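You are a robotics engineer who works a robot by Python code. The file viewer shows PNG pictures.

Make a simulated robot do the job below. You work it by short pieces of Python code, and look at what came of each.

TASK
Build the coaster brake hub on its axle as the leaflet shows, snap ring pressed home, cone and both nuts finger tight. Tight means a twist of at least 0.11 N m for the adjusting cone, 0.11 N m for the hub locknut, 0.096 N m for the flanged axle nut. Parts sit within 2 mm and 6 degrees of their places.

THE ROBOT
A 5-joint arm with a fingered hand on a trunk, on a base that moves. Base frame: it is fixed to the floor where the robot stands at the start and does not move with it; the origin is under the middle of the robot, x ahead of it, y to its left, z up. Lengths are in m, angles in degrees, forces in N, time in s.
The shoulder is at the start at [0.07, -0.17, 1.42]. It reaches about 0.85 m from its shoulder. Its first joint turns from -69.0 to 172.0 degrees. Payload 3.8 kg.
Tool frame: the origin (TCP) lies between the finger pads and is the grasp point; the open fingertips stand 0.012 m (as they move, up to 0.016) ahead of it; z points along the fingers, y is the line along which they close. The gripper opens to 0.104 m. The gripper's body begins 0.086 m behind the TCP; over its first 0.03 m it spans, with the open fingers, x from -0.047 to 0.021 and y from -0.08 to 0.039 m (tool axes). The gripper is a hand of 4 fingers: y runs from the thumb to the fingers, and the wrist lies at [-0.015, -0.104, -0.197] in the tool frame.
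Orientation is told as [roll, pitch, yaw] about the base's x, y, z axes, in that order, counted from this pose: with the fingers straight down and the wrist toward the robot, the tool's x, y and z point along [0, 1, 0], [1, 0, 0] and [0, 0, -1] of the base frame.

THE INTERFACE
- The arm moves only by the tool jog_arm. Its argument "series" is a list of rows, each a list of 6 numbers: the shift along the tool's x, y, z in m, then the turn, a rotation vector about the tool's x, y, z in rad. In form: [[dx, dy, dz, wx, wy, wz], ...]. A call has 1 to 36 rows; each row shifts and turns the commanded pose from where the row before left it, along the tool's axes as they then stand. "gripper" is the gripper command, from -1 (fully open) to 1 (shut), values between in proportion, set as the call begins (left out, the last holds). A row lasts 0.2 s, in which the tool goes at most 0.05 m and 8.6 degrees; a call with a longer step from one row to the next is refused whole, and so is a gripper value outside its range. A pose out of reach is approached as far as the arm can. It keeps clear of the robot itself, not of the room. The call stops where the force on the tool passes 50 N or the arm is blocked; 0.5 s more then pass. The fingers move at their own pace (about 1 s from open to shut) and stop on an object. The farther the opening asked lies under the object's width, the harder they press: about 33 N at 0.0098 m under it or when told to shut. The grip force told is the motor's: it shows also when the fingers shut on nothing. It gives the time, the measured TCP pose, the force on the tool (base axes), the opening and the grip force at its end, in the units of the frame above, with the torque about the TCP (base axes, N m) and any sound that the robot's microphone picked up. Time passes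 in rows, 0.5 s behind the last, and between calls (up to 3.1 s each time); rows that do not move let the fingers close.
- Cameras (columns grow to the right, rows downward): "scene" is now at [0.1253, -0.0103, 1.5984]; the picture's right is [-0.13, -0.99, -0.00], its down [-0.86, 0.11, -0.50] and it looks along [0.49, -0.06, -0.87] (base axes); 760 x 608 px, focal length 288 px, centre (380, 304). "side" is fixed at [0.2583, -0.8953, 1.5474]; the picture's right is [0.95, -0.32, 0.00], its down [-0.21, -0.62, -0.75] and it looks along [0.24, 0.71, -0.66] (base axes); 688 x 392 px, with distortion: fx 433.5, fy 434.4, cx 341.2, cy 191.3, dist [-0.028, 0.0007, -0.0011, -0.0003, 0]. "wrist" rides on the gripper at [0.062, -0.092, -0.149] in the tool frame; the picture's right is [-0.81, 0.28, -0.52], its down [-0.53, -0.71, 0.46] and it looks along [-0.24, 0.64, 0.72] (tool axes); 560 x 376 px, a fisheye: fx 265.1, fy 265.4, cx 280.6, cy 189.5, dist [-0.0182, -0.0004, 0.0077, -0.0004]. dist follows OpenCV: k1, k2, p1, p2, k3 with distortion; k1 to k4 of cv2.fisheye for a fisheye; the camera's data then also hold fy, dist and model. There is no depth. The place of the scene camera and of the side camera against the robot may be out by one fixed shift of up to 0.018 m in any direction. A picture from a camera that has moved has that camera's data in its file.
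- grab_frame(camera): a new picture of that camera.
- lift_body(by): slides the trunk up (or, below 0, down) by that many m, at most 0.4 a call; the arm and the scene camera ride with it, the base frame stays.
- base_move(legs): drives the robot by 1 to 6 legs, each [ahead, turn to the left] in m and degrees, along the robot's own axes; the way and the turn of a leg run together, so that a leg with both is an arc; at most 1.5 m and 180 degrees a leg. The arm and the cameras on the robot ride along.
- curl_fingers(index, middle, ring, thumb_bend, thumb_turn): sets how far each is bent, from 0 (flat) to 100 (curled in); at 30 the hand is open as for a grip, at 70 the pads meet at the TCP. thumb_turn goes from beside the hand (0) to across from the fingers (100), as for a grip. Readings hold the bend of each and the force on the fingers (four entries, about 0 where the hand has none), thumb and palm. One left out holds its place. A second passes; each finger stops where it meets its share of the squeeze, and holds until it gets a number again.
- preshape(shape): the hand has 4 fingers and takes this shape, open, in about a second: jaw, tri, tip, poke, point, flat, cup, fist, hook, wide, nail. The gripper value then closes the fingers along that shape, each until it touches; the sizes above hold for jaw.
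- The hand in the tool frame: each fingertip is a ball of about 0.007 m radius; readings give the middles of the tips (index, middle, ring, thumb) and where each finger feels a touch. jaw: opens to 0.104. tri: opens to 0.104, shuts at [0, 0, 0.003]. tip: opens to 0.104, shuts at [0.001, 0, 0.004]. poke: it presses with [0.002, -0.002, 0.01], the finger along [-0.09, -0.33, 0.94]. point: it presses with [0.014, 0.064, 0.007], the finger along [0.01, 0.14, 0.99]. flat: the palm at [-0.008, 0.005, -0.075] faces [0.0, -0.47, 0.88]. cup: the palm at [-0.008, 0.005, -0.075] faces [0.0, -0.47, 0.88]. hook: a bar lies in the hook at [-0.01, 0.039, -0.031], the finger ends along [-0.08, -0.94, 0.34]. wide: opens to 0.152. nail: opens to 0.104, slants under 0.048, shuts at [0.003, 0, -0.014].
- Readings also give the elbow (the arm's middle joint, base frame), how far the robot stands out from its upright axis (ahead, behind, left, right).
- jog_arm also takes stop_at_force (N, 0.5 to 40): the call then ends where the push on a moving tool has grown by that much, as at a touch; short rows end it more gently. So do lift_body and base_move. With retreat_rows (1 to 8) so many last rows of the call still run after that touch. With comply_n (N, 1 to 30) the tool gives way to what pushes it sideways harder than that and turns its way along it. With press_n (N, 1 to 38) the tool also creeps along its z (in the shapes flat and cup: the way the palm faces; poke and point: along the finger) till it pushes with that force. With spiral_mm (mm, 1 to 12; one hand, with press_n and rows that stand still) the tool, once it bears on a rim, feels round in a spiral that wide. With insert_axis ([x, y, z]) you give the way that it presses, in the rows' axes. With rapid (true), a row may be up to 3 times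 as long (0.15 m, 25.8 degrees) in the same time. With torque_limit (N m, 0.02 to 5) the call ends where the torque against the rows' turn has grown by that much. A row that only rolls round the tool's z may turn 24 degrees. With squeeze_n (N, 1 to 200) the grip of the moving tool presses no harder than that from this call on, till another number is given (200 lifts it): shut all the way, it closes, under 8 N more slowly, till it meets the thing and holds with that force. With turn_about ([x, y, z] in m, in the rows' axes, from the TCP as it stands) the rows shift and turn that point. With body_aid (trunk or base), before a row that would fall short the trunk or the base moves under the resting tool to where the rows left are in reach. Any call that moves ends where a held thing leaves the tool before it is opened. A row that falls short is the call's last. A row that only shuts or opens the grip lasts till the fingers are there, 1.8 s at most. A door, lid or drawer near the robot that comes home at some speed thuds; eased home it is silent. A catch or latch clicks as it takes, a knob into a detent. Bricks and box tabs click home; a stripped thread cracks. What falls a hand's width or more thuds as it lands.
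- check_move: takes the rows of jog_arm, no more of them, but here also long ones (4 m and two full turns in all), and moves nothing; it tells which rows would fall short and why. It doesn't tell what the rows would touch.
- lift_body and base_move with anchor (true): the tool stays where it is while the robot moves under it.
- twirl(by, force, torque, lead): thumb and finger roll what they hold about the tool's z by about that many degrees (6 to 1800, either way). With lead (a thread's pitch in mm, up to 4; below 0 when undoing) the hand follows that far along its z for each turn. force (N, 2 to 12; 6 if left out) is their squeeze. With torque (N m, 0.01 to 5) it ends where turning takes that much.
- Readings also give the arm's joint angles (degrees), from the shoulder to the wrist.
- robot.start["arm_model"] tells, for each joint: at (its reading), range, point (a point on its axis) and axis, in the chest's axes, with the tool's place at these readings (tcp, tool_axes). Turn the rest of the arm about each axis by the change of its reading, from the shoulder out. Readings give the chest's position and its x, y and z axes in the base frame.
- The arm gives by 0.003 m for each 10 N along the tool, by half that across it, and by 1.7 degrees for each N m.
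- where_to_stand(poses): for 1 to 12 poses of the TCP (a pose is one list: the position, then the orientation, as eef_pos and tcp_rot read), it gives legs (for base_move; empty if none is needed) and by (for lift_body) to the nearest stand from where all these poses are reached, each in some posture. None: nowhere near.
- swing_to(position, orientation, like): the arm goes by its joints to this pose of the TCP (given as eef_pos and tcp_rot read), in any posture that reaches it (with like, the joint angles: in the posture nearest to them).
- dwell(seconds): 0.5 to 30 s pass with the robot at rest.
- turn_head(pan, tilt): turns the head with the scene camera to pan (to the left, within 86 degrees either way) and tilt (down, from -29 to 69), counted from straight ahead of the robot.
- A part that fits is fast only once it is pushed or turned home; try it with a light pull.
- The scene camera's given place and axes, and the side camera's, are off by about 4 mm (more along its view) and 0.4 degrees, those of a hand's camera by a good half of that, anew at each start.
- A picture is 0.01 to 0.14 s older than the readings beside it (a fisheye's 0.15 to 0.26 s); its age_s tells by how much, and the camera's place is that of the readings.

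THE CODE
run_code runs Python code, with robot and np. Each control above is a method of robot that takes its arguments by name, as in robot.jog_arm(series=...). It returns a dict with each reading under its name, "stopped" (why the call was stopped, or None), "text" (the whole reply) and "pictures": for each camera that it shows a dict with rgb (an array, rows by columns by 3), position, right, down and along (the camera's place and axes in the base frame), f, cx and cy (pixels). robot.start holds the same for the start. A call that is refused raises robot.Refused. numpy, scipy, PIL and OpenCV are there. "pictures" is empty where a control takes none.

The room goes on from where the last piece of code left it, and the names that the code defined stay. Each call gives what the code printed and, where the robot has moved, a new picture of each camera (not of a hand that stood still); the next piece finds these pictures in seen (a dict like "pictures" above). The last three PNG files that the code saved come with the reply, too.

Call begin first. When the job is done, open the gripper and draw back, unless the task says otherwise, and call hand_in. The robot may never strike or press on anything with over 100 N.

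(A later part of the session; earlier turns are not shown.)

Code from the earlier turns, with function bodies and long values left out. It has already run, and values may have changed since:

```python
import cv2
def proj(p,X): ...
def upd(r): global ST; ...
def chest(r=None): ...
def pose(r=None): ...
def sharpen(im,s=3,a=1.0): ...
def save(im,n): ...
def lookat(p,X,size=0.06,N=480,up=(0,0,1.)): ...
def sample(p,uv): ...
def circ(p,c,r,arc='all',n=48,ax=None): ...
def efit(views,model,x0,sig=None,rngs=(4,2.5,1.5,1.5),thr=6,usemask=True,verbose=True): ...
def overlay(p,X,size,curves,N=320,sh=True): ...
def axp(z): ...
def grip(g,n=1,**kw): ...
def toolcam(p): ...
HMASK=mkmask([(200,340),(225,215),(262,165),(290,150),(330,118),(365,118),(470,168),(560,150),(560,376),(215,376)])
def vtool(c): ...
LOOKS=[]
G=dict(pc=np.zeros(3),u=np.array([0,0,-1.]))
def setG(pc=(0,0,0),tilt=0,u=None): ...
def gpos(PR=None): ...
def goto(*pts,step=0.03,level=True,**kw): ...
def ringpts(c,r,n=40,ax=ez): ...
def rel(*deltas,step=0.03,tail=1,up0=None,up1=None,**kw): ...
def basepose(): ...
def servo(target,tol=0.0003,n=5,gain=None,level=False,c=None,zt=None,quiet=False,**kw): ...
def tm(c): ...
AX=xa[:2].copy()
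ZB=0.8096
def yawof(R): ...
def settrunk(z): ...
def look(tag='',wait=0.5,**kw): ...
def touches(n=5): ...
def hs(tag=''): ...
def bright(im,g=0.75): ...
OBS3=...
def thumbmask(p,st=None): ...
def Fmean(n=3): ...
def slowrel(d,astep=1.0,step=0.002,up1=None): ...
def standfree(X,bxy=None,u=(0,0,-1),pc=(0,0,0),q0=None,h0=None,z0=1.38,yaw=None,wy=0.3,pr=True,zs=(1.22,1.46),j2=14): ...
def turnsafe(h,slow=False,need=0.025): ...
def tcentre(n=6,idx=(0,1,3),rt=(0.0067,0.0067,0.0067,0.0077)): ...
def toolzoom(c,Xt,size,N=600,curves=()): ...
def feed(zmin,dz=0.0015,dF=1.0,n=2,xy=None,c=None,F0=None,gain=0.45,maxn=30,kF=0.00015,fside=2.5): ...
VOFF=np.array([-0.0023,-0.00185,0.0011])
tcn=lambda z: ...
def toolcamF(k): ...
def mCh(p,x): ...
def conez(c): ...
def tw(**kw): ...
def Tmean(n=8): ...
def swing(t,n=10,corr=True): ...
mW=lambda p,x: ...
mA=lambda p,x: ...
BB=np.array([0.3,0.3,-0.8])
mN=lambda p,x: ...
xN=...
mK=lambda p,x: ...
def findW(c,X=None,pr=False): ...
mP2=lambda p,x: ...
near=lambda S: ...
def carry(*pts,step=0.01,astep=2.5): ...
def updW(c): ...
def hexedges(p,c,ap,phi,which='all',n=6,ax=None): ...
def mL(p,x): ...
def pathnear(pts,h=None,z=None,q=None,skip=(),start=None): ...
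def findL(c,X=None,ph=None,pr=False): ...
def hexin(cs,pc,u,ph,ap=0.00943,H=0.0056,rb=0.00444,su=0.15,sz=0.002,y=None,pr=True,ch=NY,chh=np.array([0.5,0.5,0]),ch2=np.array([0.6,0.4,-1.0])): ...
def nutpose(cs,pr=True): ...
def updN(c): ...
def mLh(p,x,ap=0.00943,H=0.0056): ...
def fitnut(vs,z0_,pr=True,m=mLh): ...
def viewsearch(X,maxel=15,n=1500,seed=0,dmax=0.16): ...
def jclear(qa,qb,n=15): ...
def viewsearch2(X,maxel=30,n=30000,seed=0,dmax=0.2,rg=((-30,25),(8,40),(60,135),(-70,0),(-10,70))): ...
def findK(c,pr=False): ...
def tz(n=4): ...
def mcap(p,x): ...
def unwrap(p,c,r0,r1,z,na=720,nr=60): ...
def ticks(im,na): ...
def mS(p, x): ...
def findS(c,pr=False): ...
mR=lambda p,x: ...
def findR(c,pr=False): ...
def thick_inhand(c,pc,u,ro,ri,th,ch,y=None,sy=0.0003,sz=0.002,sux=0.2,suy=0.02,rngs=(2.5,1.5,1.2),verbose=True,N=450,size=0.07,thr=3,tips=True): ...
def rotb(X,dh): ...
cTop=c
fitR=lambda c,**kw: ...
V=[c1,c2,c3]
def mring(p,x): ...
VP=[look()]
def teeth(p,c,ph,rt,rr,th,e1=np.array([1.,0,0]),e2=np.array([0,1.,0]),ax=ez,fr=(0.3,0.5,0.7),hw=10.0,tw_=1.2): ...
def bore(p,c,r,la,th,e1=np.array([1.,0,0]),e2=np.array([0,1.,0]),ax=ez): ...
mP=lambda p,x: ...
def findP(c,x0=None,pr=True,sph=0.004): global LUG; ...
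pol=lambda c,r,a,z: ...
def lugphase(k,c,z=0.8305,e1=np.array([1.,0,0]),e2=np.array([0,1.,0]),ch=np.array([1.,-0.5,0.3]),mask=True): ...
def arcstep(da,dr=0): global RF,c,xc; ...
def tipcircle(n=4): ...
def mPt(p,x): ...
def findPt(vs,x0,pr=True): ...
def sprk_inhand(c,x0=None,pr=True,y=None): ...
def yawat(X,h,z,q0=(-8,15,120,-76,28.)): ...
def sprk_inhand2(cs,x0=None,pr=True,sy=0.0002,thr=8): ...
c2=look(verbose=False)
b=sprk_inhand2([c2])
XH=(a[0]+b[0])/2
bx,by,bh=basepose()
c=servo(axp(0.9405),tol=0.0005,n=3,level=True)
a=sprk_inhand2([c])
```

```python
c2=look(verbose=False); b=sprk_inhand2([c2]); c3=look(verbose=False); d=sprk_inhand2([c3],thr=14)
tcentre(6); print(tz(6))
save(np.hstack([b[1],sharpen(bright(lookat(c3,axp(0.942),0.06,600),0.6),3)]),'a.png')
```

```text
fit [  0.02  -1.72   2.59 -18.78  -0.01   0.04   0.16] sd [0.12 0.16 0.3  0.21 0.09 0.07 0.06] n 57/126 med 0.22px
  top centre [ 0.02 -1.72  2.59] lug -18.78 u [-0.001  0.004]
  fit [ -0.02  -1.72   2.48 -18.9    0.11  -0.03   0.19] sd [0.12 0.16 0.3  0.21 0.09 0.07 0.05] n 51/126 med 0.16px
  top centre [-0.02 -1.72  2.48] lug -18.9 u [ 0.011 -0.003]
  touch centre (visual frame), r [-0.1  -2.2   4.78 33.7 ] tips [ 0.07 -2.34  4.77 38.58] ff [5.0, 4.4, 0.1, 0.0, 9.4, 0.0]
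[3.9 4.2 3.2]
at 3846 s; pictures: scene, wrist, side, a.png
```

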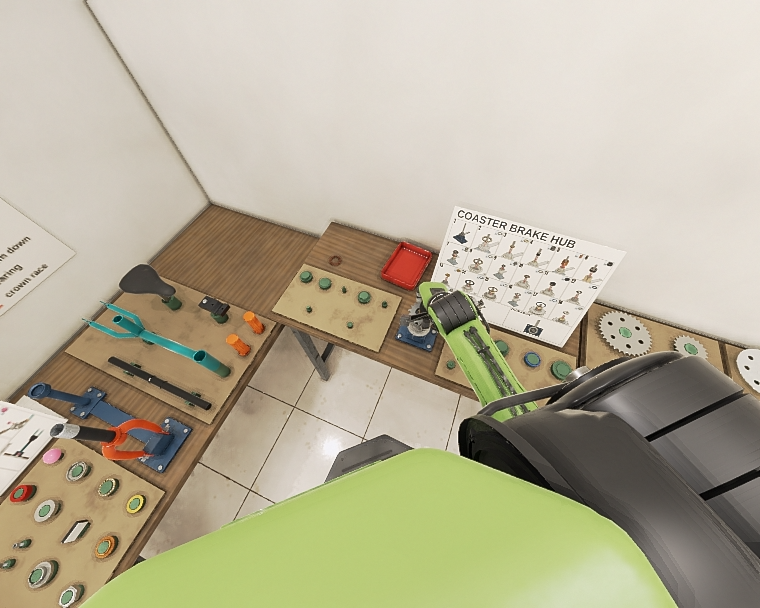

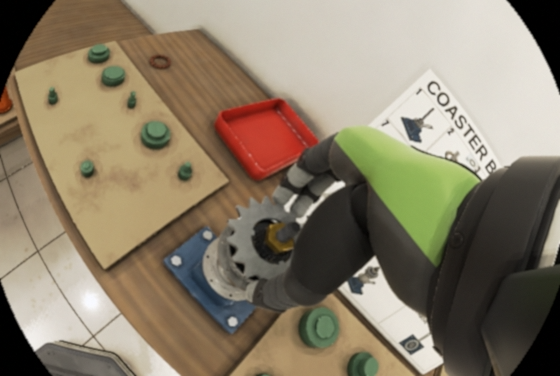

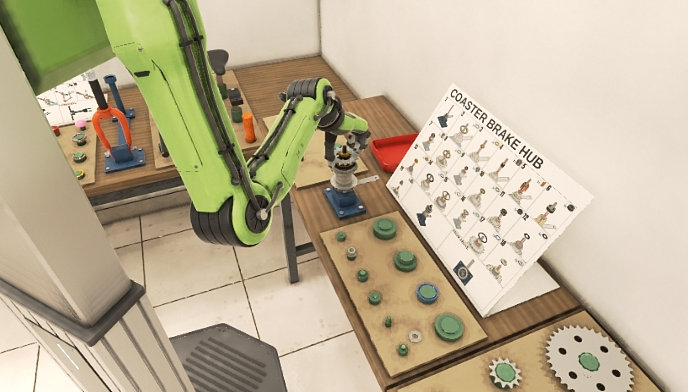

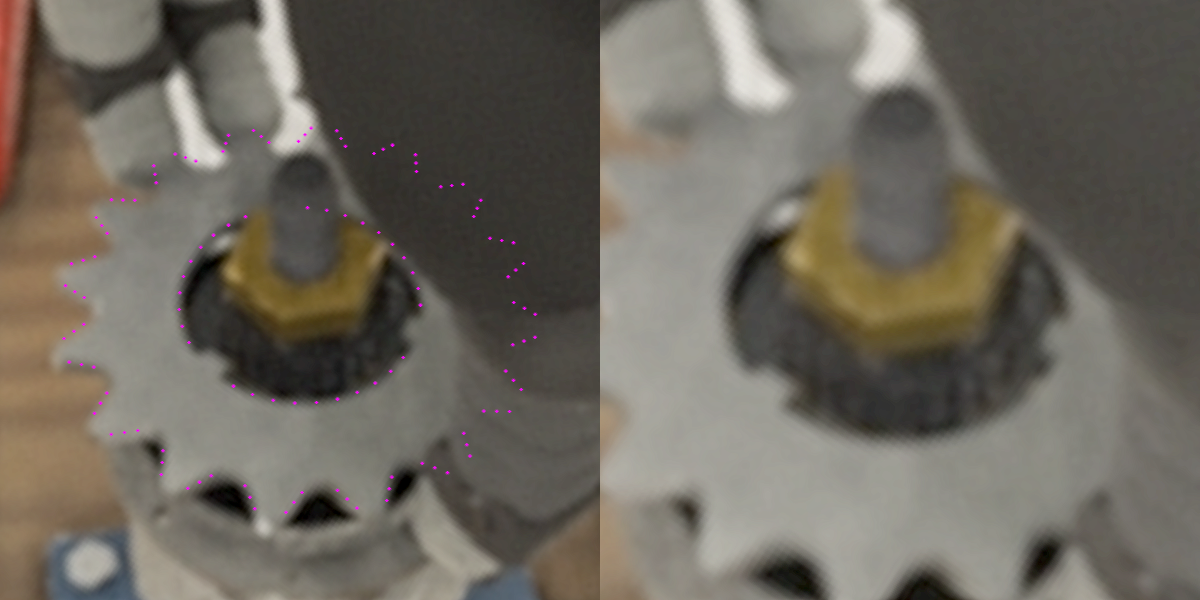

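```python
XH=np.array([0,-0.0018,0.0027,-0.0188,0.0001,0.00005])
setG((0,-0.0018,0.0057),u=(0.018,0.01,-1))
c=servo(axp(0.9375),tol=0.0003,n=5,level=True,zt=0.0007); F0=Fmean(6); print('yaw',yawof(vtool(c)[1]))
c=feed(0.9285,dz=0.0008,dF=0.9,F0=F0,c=c,n=3)
a=sprk_inhand2([c]); hs(); print('lug az',yawof(vtool(c)[1])+a[0][3]*1000)
save(np.hstack([a[1],sharpen(bright(lookat(c,axp(0.936),0.06,600),0.6),3)]),'a.png')
```

```text
servo 0: err mm [ 0.57 -0.65 -2.86] tilt deg [-0.02 -0.64] n 37 F [-0.5, 0.4, -0.4] 
  servo 1: err mm [-0.37 -0.39  0.27] tilt deg [ 0.12 -0.02] n 39 F [0.2, 1.2, -1.0] 
  servo 2: err mm [ 0.55  0.32 -0.41] tilt deg [ 0.17 -0.  ] n 39 F [0.2, 0.3, -0.7] 
  servo 3: err mm [ 0.48  0.35 -0.42] tilt deg [ 0.16 -0.02] n 40 F [0.5, 0.5, 0.0] 
  servo 4: err mm [-0.32 -0.28 -0.77] tilt deg [0.07 0.08] n 38 F [0.5, 0.0, -0.9] 
  servo 5: err mm [-0.39 -0.22 -0.79] tilt deg [0.09 0.08] n 39 F [0.6, -0.3, 0.0] 
yaw 25.028257530154217
  z 937.04 off axis [0.54 0.01] dF [-0.06 -0.14 -0.14] ff 5.2 9.3 0.061
  z 936.33 off axis [-0.05 -0.6 ] dF [ 0.19  0.09 -0.15] ff 5.2 9.4 0.061
  z 935.26 off axis [ 0.31 -0.71] dF [ 0.   -0.19  0.06] ff 5.5 9.8 0.0628
  z 934.58 off axis [0.01 0.04] dF [-0.14 -0.2  -0.14] ff 5.4 10.1 0.0628
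  z 933.99 off axis [ 0.3  -0.19] dF [-0.15 -0.1   0.05] ff 5.3 10.1 0.0628
  z 932.78 off axis [-0.19 -0.51] dF [ 0.5  -0.06  0.06] ff 5.4 9.4 0.0607
  z 932.35 off axis [-0.27  0.1 ] dF [ 0.82 -0.54  0.13] ff 5.3 9.5 0.0607
  z 931.76 off axis [0.02 0.01] dF [ 0.09 -0.11 -0.1 ] ff 5.6 9.8 0.0605
  z 930.96 off axis [ 0.21 -0.17] dF [0.03 0.11 0.04] ff 5.5 9.7 0.0605
  z 929.58 off axis [-0.01  0.63] dF [ 0.32 -0.34  0.07] ff 5.5 9.7 0.0605
  z 928.80 off axis [-0.15  0.2 ] dF [ 0.04  0.1  -0.06] ff 5.4 9.8 0.0605
  z 928.52 off axis [0.05 0.13] dF [ 0.1  -0.28  0.13] ff 5.4 9.8 0.0605
  fit [  0.13  -1.82   2.71 -18.37  -0.02   0.14  -0.1 ] sd [0.11 0.16 0.31 0.19 0.09 0.06 0.05] n 56/126 med 0.17px
  top centre [ 0.13 -1.82  2.71] lug -18.37 u [-0.002  0.014]
 open 0.0605 ff 5.4 9.8 touch [[7.7, 32.9, 4.3], [0.5, -33.9, 3.0]] q [-12.  17. 114. -67.  29.]
lug az 7.216260884269737
at 3880 s; pictures: scene, wrist, side, a.png
```

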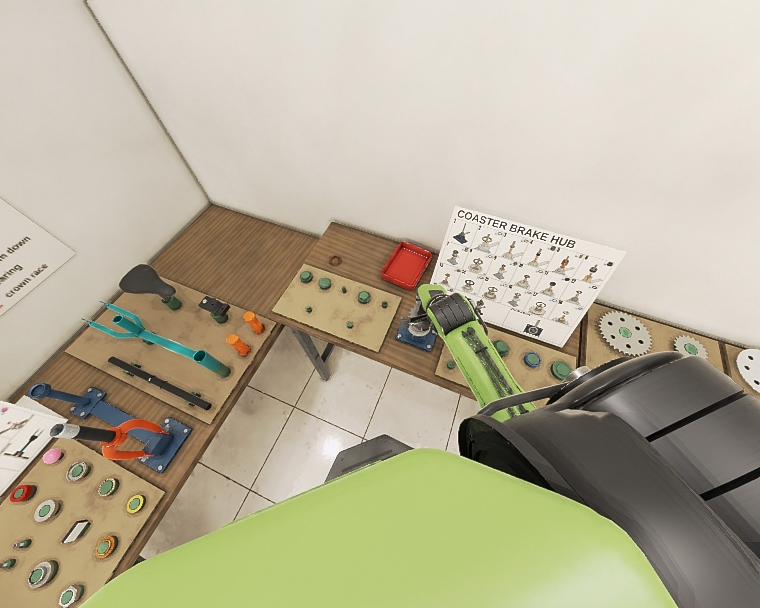

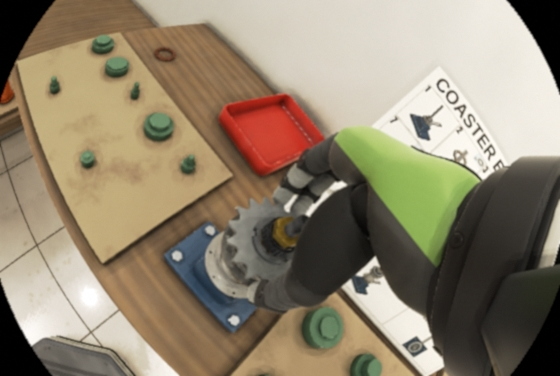

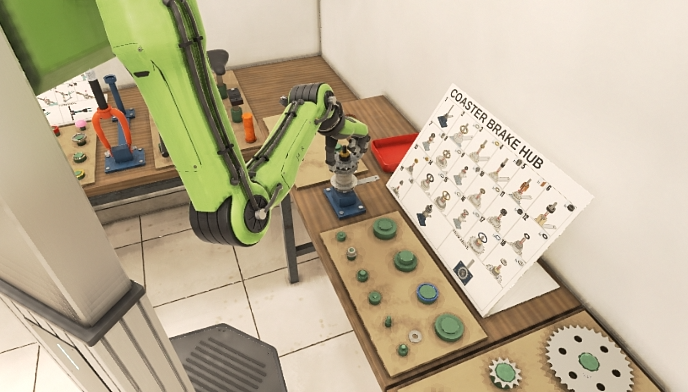

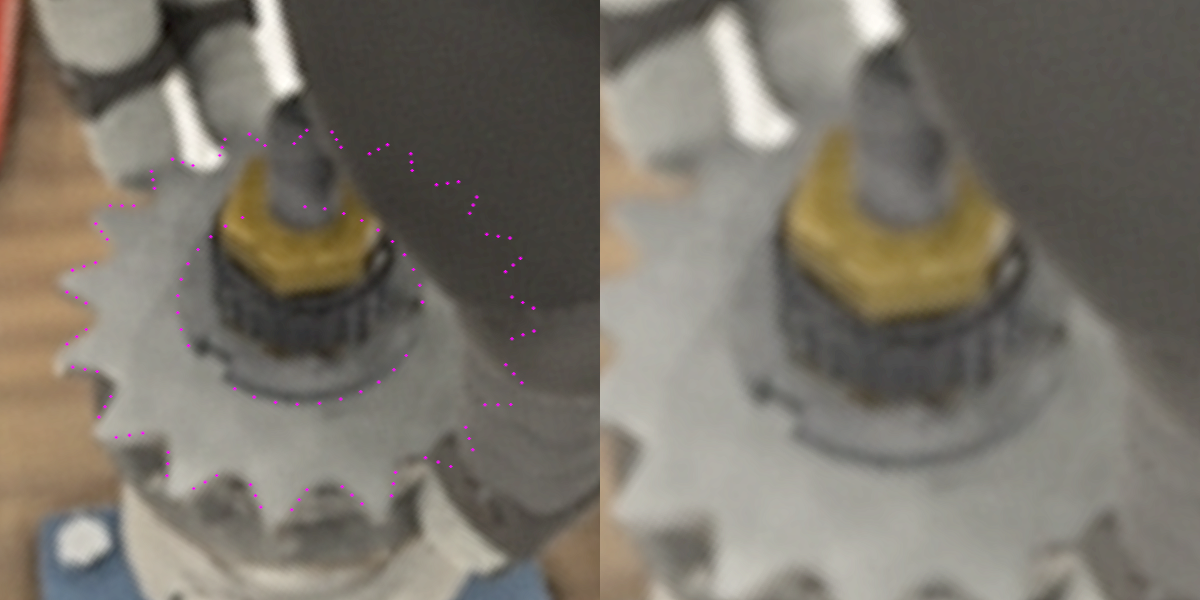

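```python
c=feed(0.9262,dz=0.0006,dF=0.8,F0=F0,c=c,n=3); hs()
grip(-0.42,6); hs(); c1=look()
rel((0,0,0.012),step=0.003,stop_at_force=3); c2=look()
rel((0,0,0.05),step=0.008,stop_at_force=3); c3=look()
xs=findPt([c1,c2,c3],[AX[0],AX[1],0.931,(6.5-18.75)/1000,0,0],pr=False); print(np.round((xs[:2]-AX)*1000,2),xs[2],xs[3]*1000+18.75,np.degrees(xs[4:]*100))
save(np.hstack([sharpen(bright(lookat(c,axp(0.932),0.09,520),0.7),3) for c in (c1,c2,c3)]),'a.png')
```

```text
z 928.21 off axis [0.19 0.07] dF [ 0.26 -0.11 -0.11] ff 5.5 9.8 0.0605
  z 926.86 off axis [0.19 0.09] dF [-0.18 -0.14 -0.01] ff 5.4 9.7 0.0605
  z 926.64 off axis [ 0.33 -0.05] dF [ 0.07 -0.2  -0.01] ff 5.4 9.7 0.0605
  z 926.38 off axis [ 0.07 -0.24] dF [-0.01  0.46  0.35] ff 5.5 9.5 0.0605
 open 0.0605 ff 5.5 9.5 touch [[7.7, 33.2, 3.6], [-0.3, -34.3, 2.9]] q [-12.  17. 113. -66.  29.]
 open 0.0732 ff 0.0 0.0 touch [None, None] q [-12.  17. 113. -66.  29.]
 loc n=41+73 med=0.46 w=[-1.9 -0.3  0.7  2.   0.6 -0.1] sdTCP=[0.12 0.11 0.19]
 loc n=40+23 med=0.47 w=[-1.2 -0.   1.2  0.2  2.2 -0.1] sdTCP=[0.14 0.12 0.21]
 loc n=34+0 med=0.48 w=[-0.5 -0.6  0.1  0.3  1.5  2.4] sdTCP=[0.31 0.26 0.37]
[-0.13 -0.4 ] 0.9292869238529226 7.0371597108658825 [-0.8238 -0.5647]
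at 3896 s; pictures: scene, wrist, side, a.png
```

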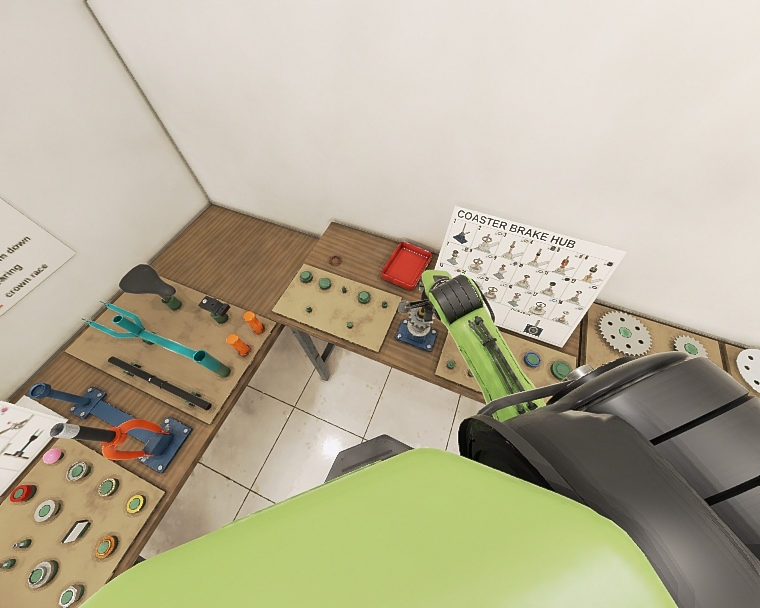

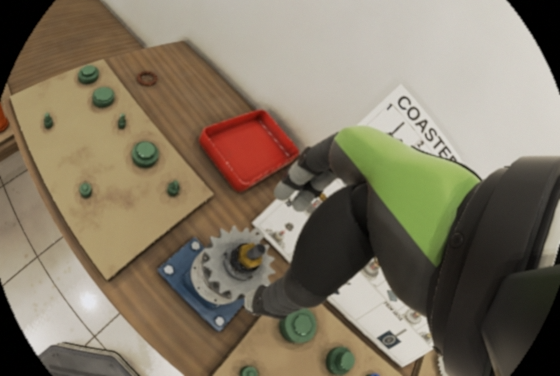

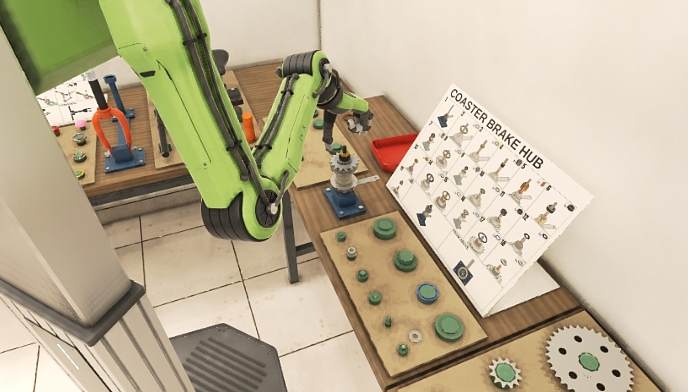

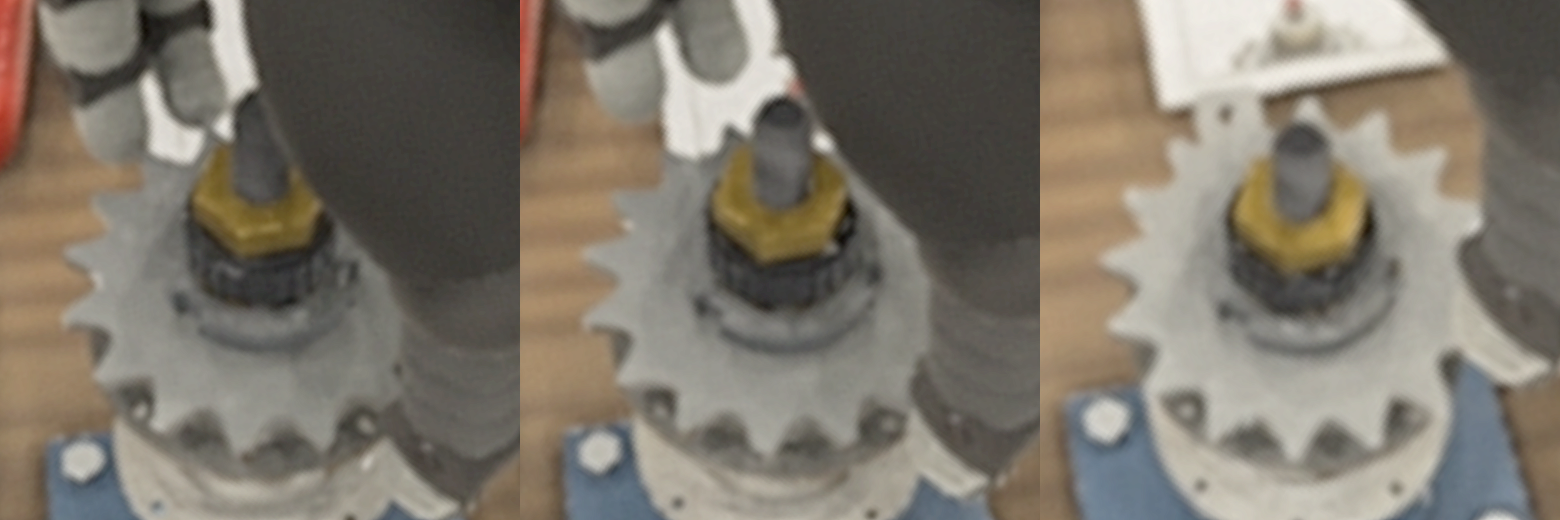

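```python
rel((0,0,0.015),step=0.01)
upd(robot.preshape(shape='nail')); grip(0.12,6,squeeze_n=5)
setG((-0.0007,-0.0022,-0.0059),u=(np.sin(np.radians(3.5)),-0.008,-1))
XN=np.array([0.5841,-0.4683,0.8226])
q,h,z=standfree(XN,pc=G['pc'],u=G['u'])
print(OBS3['pegN'],OBS3['pegSh'],OBS3['pegK'])
turnsafe(h); settrunk(z); print(gpos())
pathnear([(0.57,-0.48,0.90),(0.58,-0.49,0.86),XN+[0,0,0.02],XN])
```

```text
[ 0.584 -0.468  0.823] cost 1.9 q [ -1.  19.  89. -56.  39.] h 13.4 z 1.371 yaw -18.9 cond 3.8 {}
[(0.5841, -0.4683, 0.0205, 0.8, 0.8246)] [(0.5797, -0.379, 0.025, 0.8, 0.8215), (0.5797, -0.379, 0.014, 0.8, 0.836)] [(0.588, -0.548, 0.027, 0.8, 0.8246)]
turn clear 0.046
(array([ 0.5103, -0.4213,  0.9529]), array([-0.0077,  0.046 ,  0.9989]))
[ 0.57 -0.48  0.9 ] q [ -3.  24. 106. -75.  49.] yaw -27 cond 3.8 err 0.0 {}
[ 0.58 -0.49  0.86] q [ -2.  23.  97. -66.  47.] yaw -26 cond 3.8 err 0.0 {}
[ 0.584 -0.468  0.843] q [ -1.  20.  94. -61.  41.] yaw -20 cond 3.8 err 0.0 {}
[ 0.584 -0.468  0.823] q [ -1.  19.  89. -57.  40.] yaw -19 cond 3.8 err 0.0 {'pegN': -2}
at 3903 s; pictures: scene, wrist, side
```

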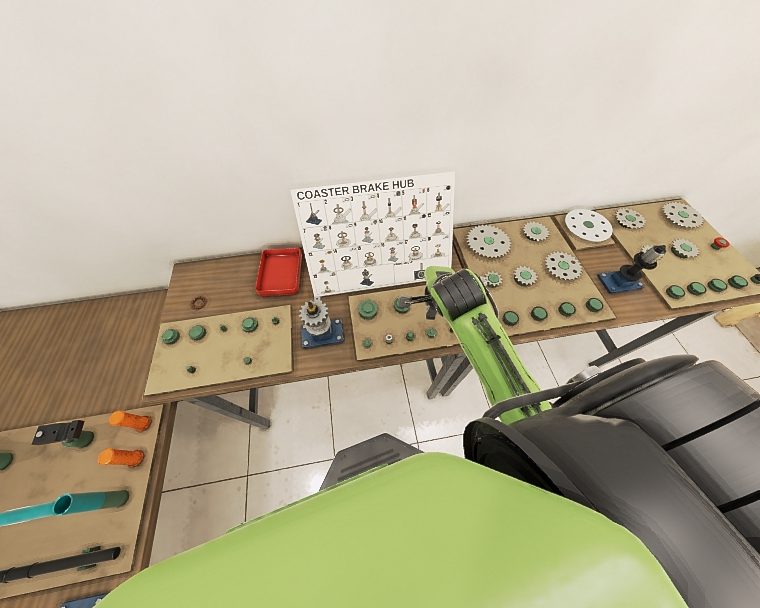

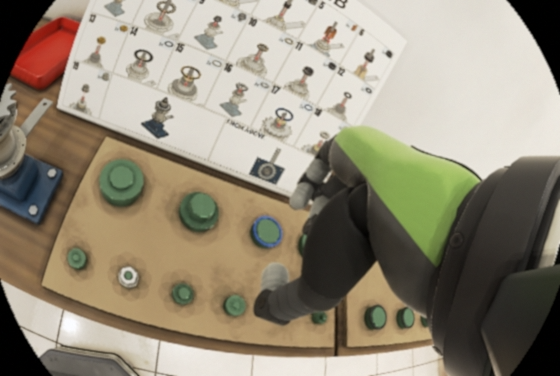

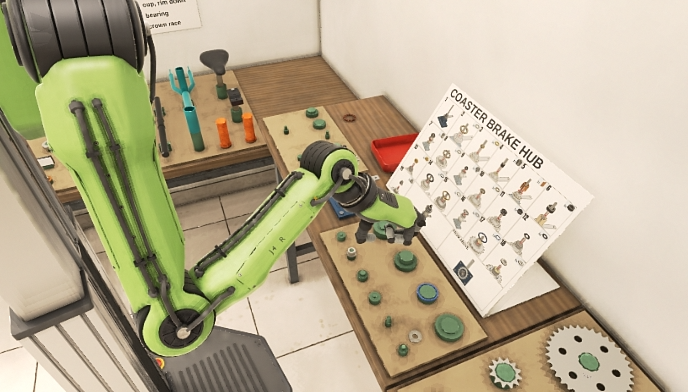

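```python
VN=[]
for X in [(0.57,-0.48,0.90),(0.575,-0.495,0.85),(0.56,-0.48,0.845),(0.584,-0.47,0.84)]:
    goto(X,step=0.02); VN.append(look())
print(np.round(xN*1000,2))
xN2=efit([tm(k) for k in VN],mN,xN,sig=[.002,.002,.001,.0004,.0004,.001,.001,.0004],rngs=(2.5,1.5,1.2),thr=3)
save(np.hstack([overlay(k,xN2[:3],0.06,[cv[0] for cv,ch in mN(k,xN2)],520) for k in VN[1:]]),'a.png')
save(np.hstack([sharpen(bright(lookat(k,xN2[:3],0.06,520)),3) for k in VN[1:]]),'b.png')
```

```text
loc n=72+0 med=0.20 w=[-1.   1.3  1.1  0.7 -0.6  0.7] sdTCP=[0.16 0.16 0.24]
 loc n=37+0 med=0.21 w=[-0.5  0.5  0.1  1.1  0.5 -0.5] sdTCP=[0.23 0.16 0.26]
 loc n=45+0 med=0.23 w=[-0.2  1.3  0.6  0.6 -0.8  1.7] sdTCP=[0.23 0.18 0.26]
 loc n=49+0 med=0.24 w=[-1.   1.  -0.4  1.2  0.6  1.7] sdTCP=[0.18 0.13 0.22]
[ 584.11 -468.31  824.5    20.4    17.44  823.18  824.54   16.05]
  fit [ 583.72 -468.2   824.84   20.41   17.38  823.77  824.96   16.08] sd [0.09 0.08 0.22 0.05 0.05 0.26 0.21 0.03] n 432/456 med 0.12px
at 3910 s; pictures: scene, wrist, side, a.png, b.png
```

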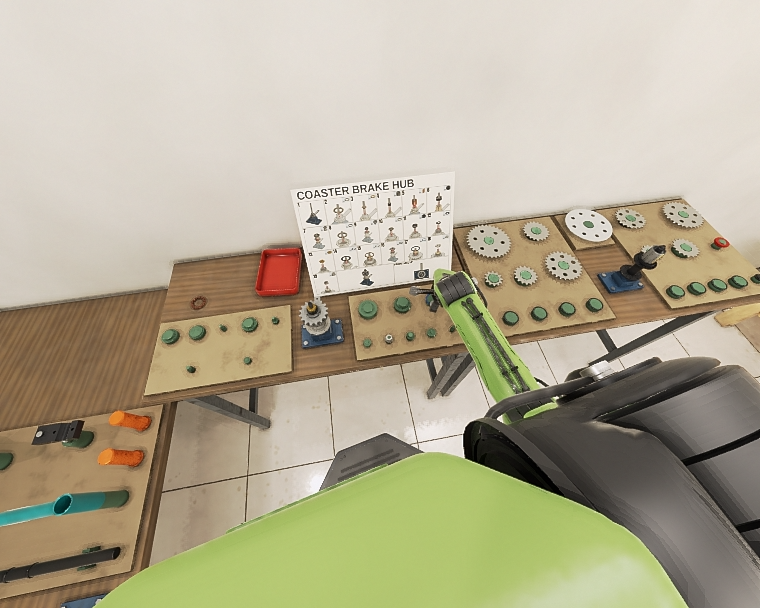

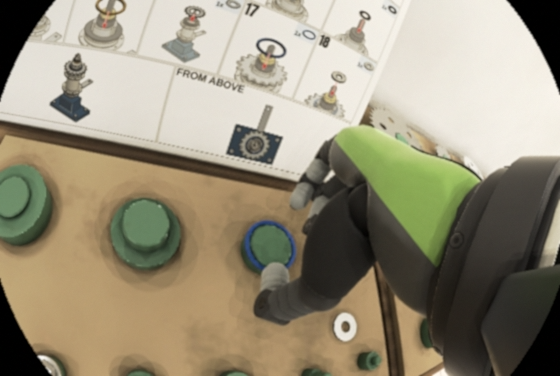

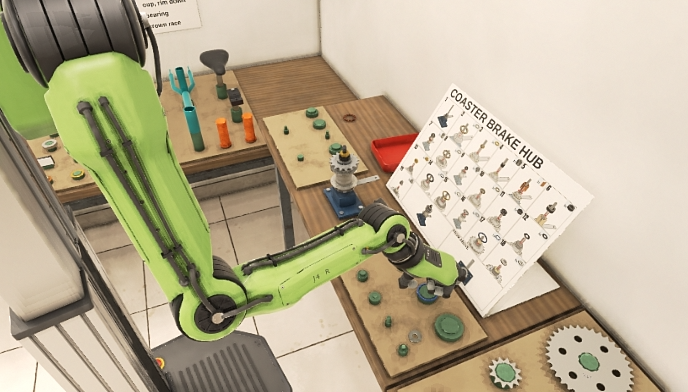

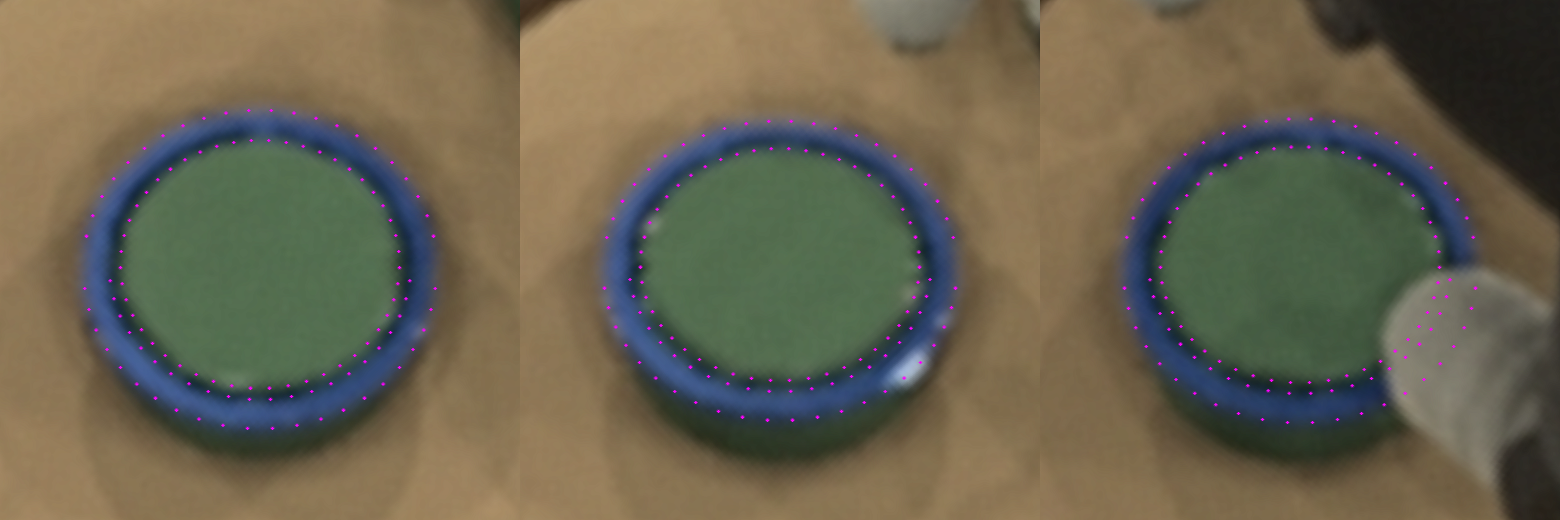

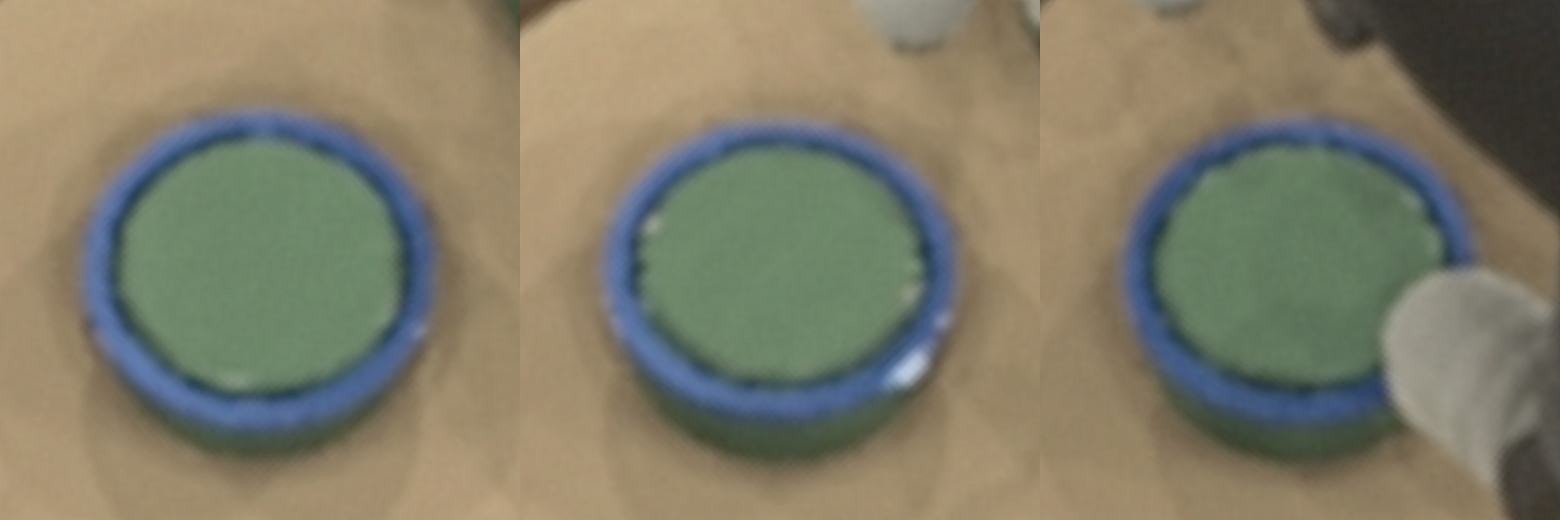

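```python
XN=np.r_[xN2[:2],0.824]
best=[]
for i,k in enumerate(LOOKS):
    d=XN-k['position']; L=np.linalg.norm(d); el=np.degrees(np.arcsin(-d[2]/L)); 
    if (d/L)@np.array(k['along'])<0.3: continue
    uv=proj(k,XN[None])[0]
    if 20<uv[0]<540 and 20<uv[1]<356 and HMASK[int(uv[1]),int(uv[0])]>0: best.append((L/np.cos(np.radians(el)),L,el,i,k))
best.sort(key=lambda t:t[0]); sel=[]
for b in best:
    if all(np.linalg.norm(b[4]['position']-s[4]['position'])>0.02 for s in sel): sel.append(b)
    if len(sel)==4: break
print([(round(b[1],3),round(b[2]),b[3]) for b in sel])
cur=[ringpts(np.r_[XN[:2],ZB],0.0195,30),ringpts(np.r_[XN[:2],0.8231],0.0205,30)]
save(np.vstack([np.hstack([bright(overlay(b[4],XN-[0,0,0.005],0.06,cu,400),0.7) for b in sel]) for cu in ([],cur)]),'a.png')
```

```text
[(np.float64(0.165), 52, 1065), (np.float64(0.217), 36, 1119), (np.float64(0.188), 46, 1056), (np.float64(0.226), 42, 1113)]
at 3910 s; pictures: a.png
```

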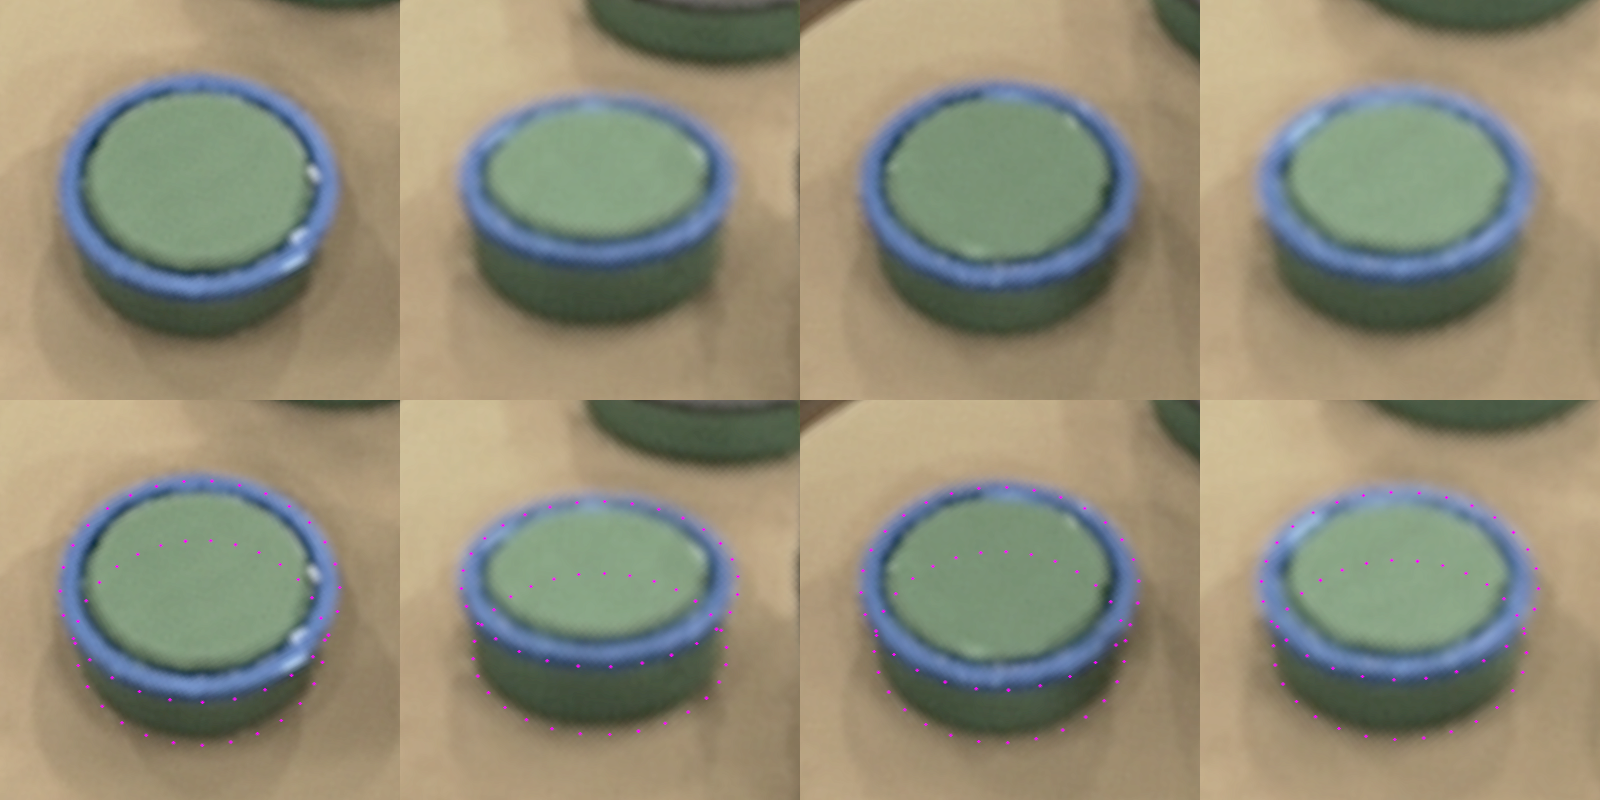

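```python
def torus(p,c,R_,rho,side,arc='all',n=48,ax=None):
    X,T,O=circ(p,c,R_,arc,n,ax); v=X-p['position']; N_=np.cross(T,v); N_/=np.linalg.norm(N_,axis=1)[:,None]; N_*=np.sign((N_*O).sum(1))[:,None]*side
    return X+rho*N_,T,N_
mT=lambda p,x:[(torus(p,x[:3],x[3],x[4],1),BB),(torus(p,x[:3],x[3],x[4],-1,(-80,80)),BB),(circ(p,np.r_[x[:2],x[5]],x[6],(-60,60)),np.array([1.,0,0])),(circ(p,np.r_[x[:2],x[7]],x[8],'all'),np.array([0.2,-0.9,0.3]))]
x0=[XN[0],XN[1],0.8235,0.019,0.0015,ZB,0.019,0.825,0.016]
sg=[.002,.002,.002,.0004,.0004,.001,.001,.002,.0004]
efit([tm(b[4]) for b in sel],mT,x0,sig=sg,rngs=(2.5,1.5,1.2),thr=3)
efit([tm(k) for k in VN],mT,x0,sig=sg,rngs=(2.5,1.5,1.2),thr=3)
xT=efit([tm(b[4]) for b in sel]+[tm(k) for k in VN],mT,x0,sig=sg,rngs=(2.5,1.5,1.2),thr=3)
```

```text
fit [ 584.11 -468.33  823.88   18.89    1.47  809.87   19.1   824.55   16.02] sd [0.04 0.06 0.08 0.02 0.02 0.21 0.14 0.08 0.03] n 527/532 med 0.15px
  fit [ 583.64 -468.14  824.44   18.87    1.58  810.56   19.09  825.12   16.07] sd [0.09 0.08 0.21 0.03 0.02 0.4  0.14 0.21 0.03] n 504/532 med 0.13px
  fit [ 584.04 -468.39  823.82   18.93    1.51  810.05   19.27  824.48   16.06] sd [0.03 0.03 0.05 0.02 0.01 0.14 0.08 0.06 0.02] n 1022/1064 med 0.15px
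at 3910 s; pictures: none, as the robot has not moved
```

```python
def findN(c,pr=False):
    x0=xT.copy()
    return efit([tm(c)],mT,x0,sig=[.002,.002,.0002,.0001,.0001,.001,.0003,.0003,.0001],rngs=(2.5,1.5,1.2),thr=3,verbose=pr)
grip(0.08,4); hs()
c=servo(lambda c:np.r_[findN(c)[:2],0.831],tol=0.0006,n=3,level=True)
rel((0,0,-0.006),step=0.0015,stop_at_force=1.5)
c=servo(lambda c:np.r_[findN(c)[:2],0.8233],tol=0.0005,zt=0.0003,n=8); hs(); findN(c,True)
save(sharpen(bright(lookat(c,XN,0.08,600)),3),'a.png')
```

```text
open 0.0483 ff 0.0 0.0 touch [None, None] q [ -1.  20.  93. -60.  41.]
  servo 0: err mm [  0.11  -0.9  -10.31] tilt deg [-0.15 -0.24] n 49 F [0.1, 0.5, 0.6] ('target', array([ 583.8, -468.3,  831. ]))
  servo 1: err mm [ 0.08 -0.49  0.2 ] tilt deg [-0.28 -0.32] n 44 F [0.1, -0.5, -1.0] ('target', array([ 583.9, -468.3,  831. ]))
  servo 0: err mm [ 0.56  0.1  -2.46] tilt deg [-0.21 -0.2 ] n 42 F [0.3, 0.0, 0.4] ('target', array([ 583.7, -468.2,  823.3]))
  servo 1: err mm [-0.16  0.31 -0.14] tilt deg [-0.19 -0.21] n 40 F [0.7, 0.3, 0.1] ('target', array([ 583.8, -468.2,  823.3]))
 open 0.0483 ff 0.0 0.1 touch [None, None] q [ -1.  19.  89. -56.  40.]
  fit [ 583.82 -468.22  823.9    18.93    1.49  810.4    19.18  824.41   16.24] sd [0.08 0.09 0.16 0.04 0.03 0.49 0.2  0.17 0.04] n 113/133 med 0.12px
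at 3916 s; pictures: scene, wrist, side, a.png
```

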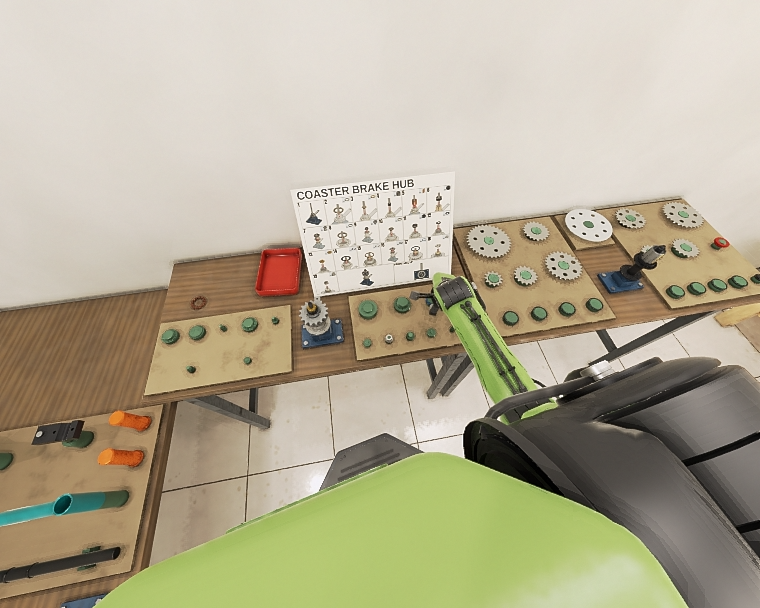

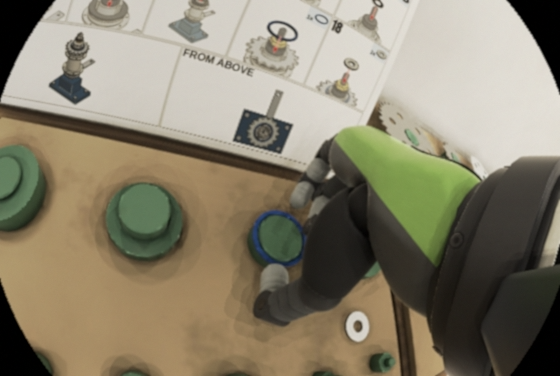

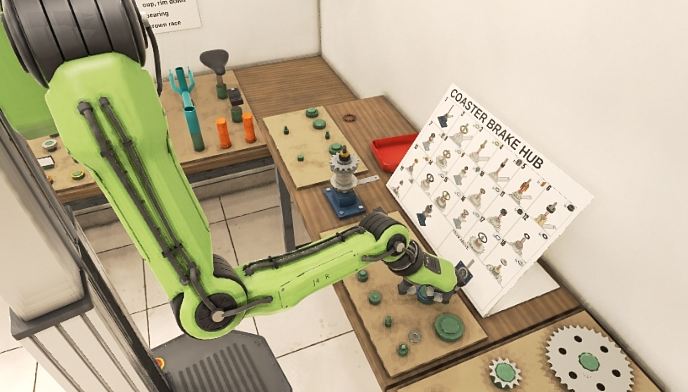

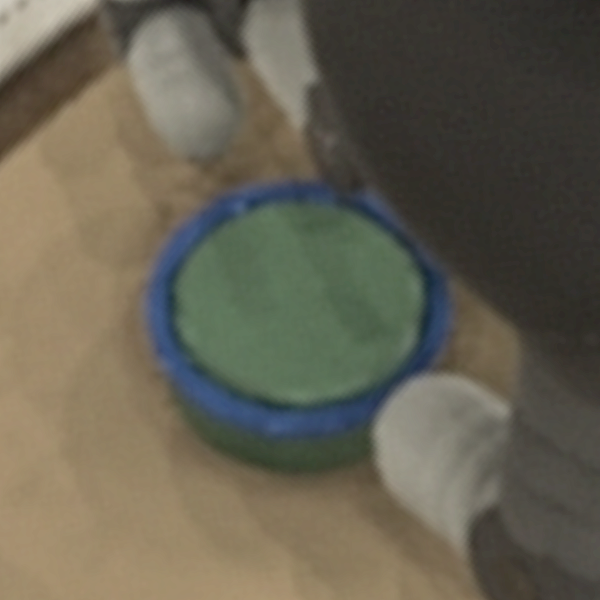

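```python
F00=Fmean(3)
grip(0.18,3); hs()
grip(0.85,10,squeeze_n=5); hs(); t=touches(5); print(t,Fmean(3)-F00)
c=look(); findN(c,True); Pv,Rv=vtool(c)
for k in t[:2]:
    if k is not None: w=Pv+Rv@(k/1000+VOFF); print('contact z',round(w[2]*1000,2),'r',round(np.linalg.norm(w[:2]-xT[:2])*1000,2))
save(sharpen(bright(lookat(c,XN,0.08,600)),3),'a.png')
```

```text
open 0.0432 ff 0.0 0.1 touch [None, None] q [ -1.  19.  89. -56.  40.]
 open 0.01 ff 3.0 0.1 touch [[4.7, 13.8, -6.4], None] q [ -1.  19.  89. -56.  40.]
(array([ 4.6, 11.2, -6.3]), array([-0.8, -5.1, -7.2]), array([ 0.1,  0.9, -3.1])) [-0.0767 -0.1567  2.3067]
 loc n=44+0 med=0.32 w=[-0.6 -0.5  0.2 -0.1  0.   0.8] sdTCP=[0.2  0.13 0.22]
  fit [ 583.13 -467.91  823.54   18.87    1.51  811.46   19.16  825.14   16.34] sd [0.1  0.1  0.17 0.06 0.04 0.5  0.21 0.19 0.05] n 75/133 med 0.15px
contact z 824.25 r 11.71
contact z 824.87 r 5.54
at 3926 s; pictures: scene, wrist, side, a.png
```

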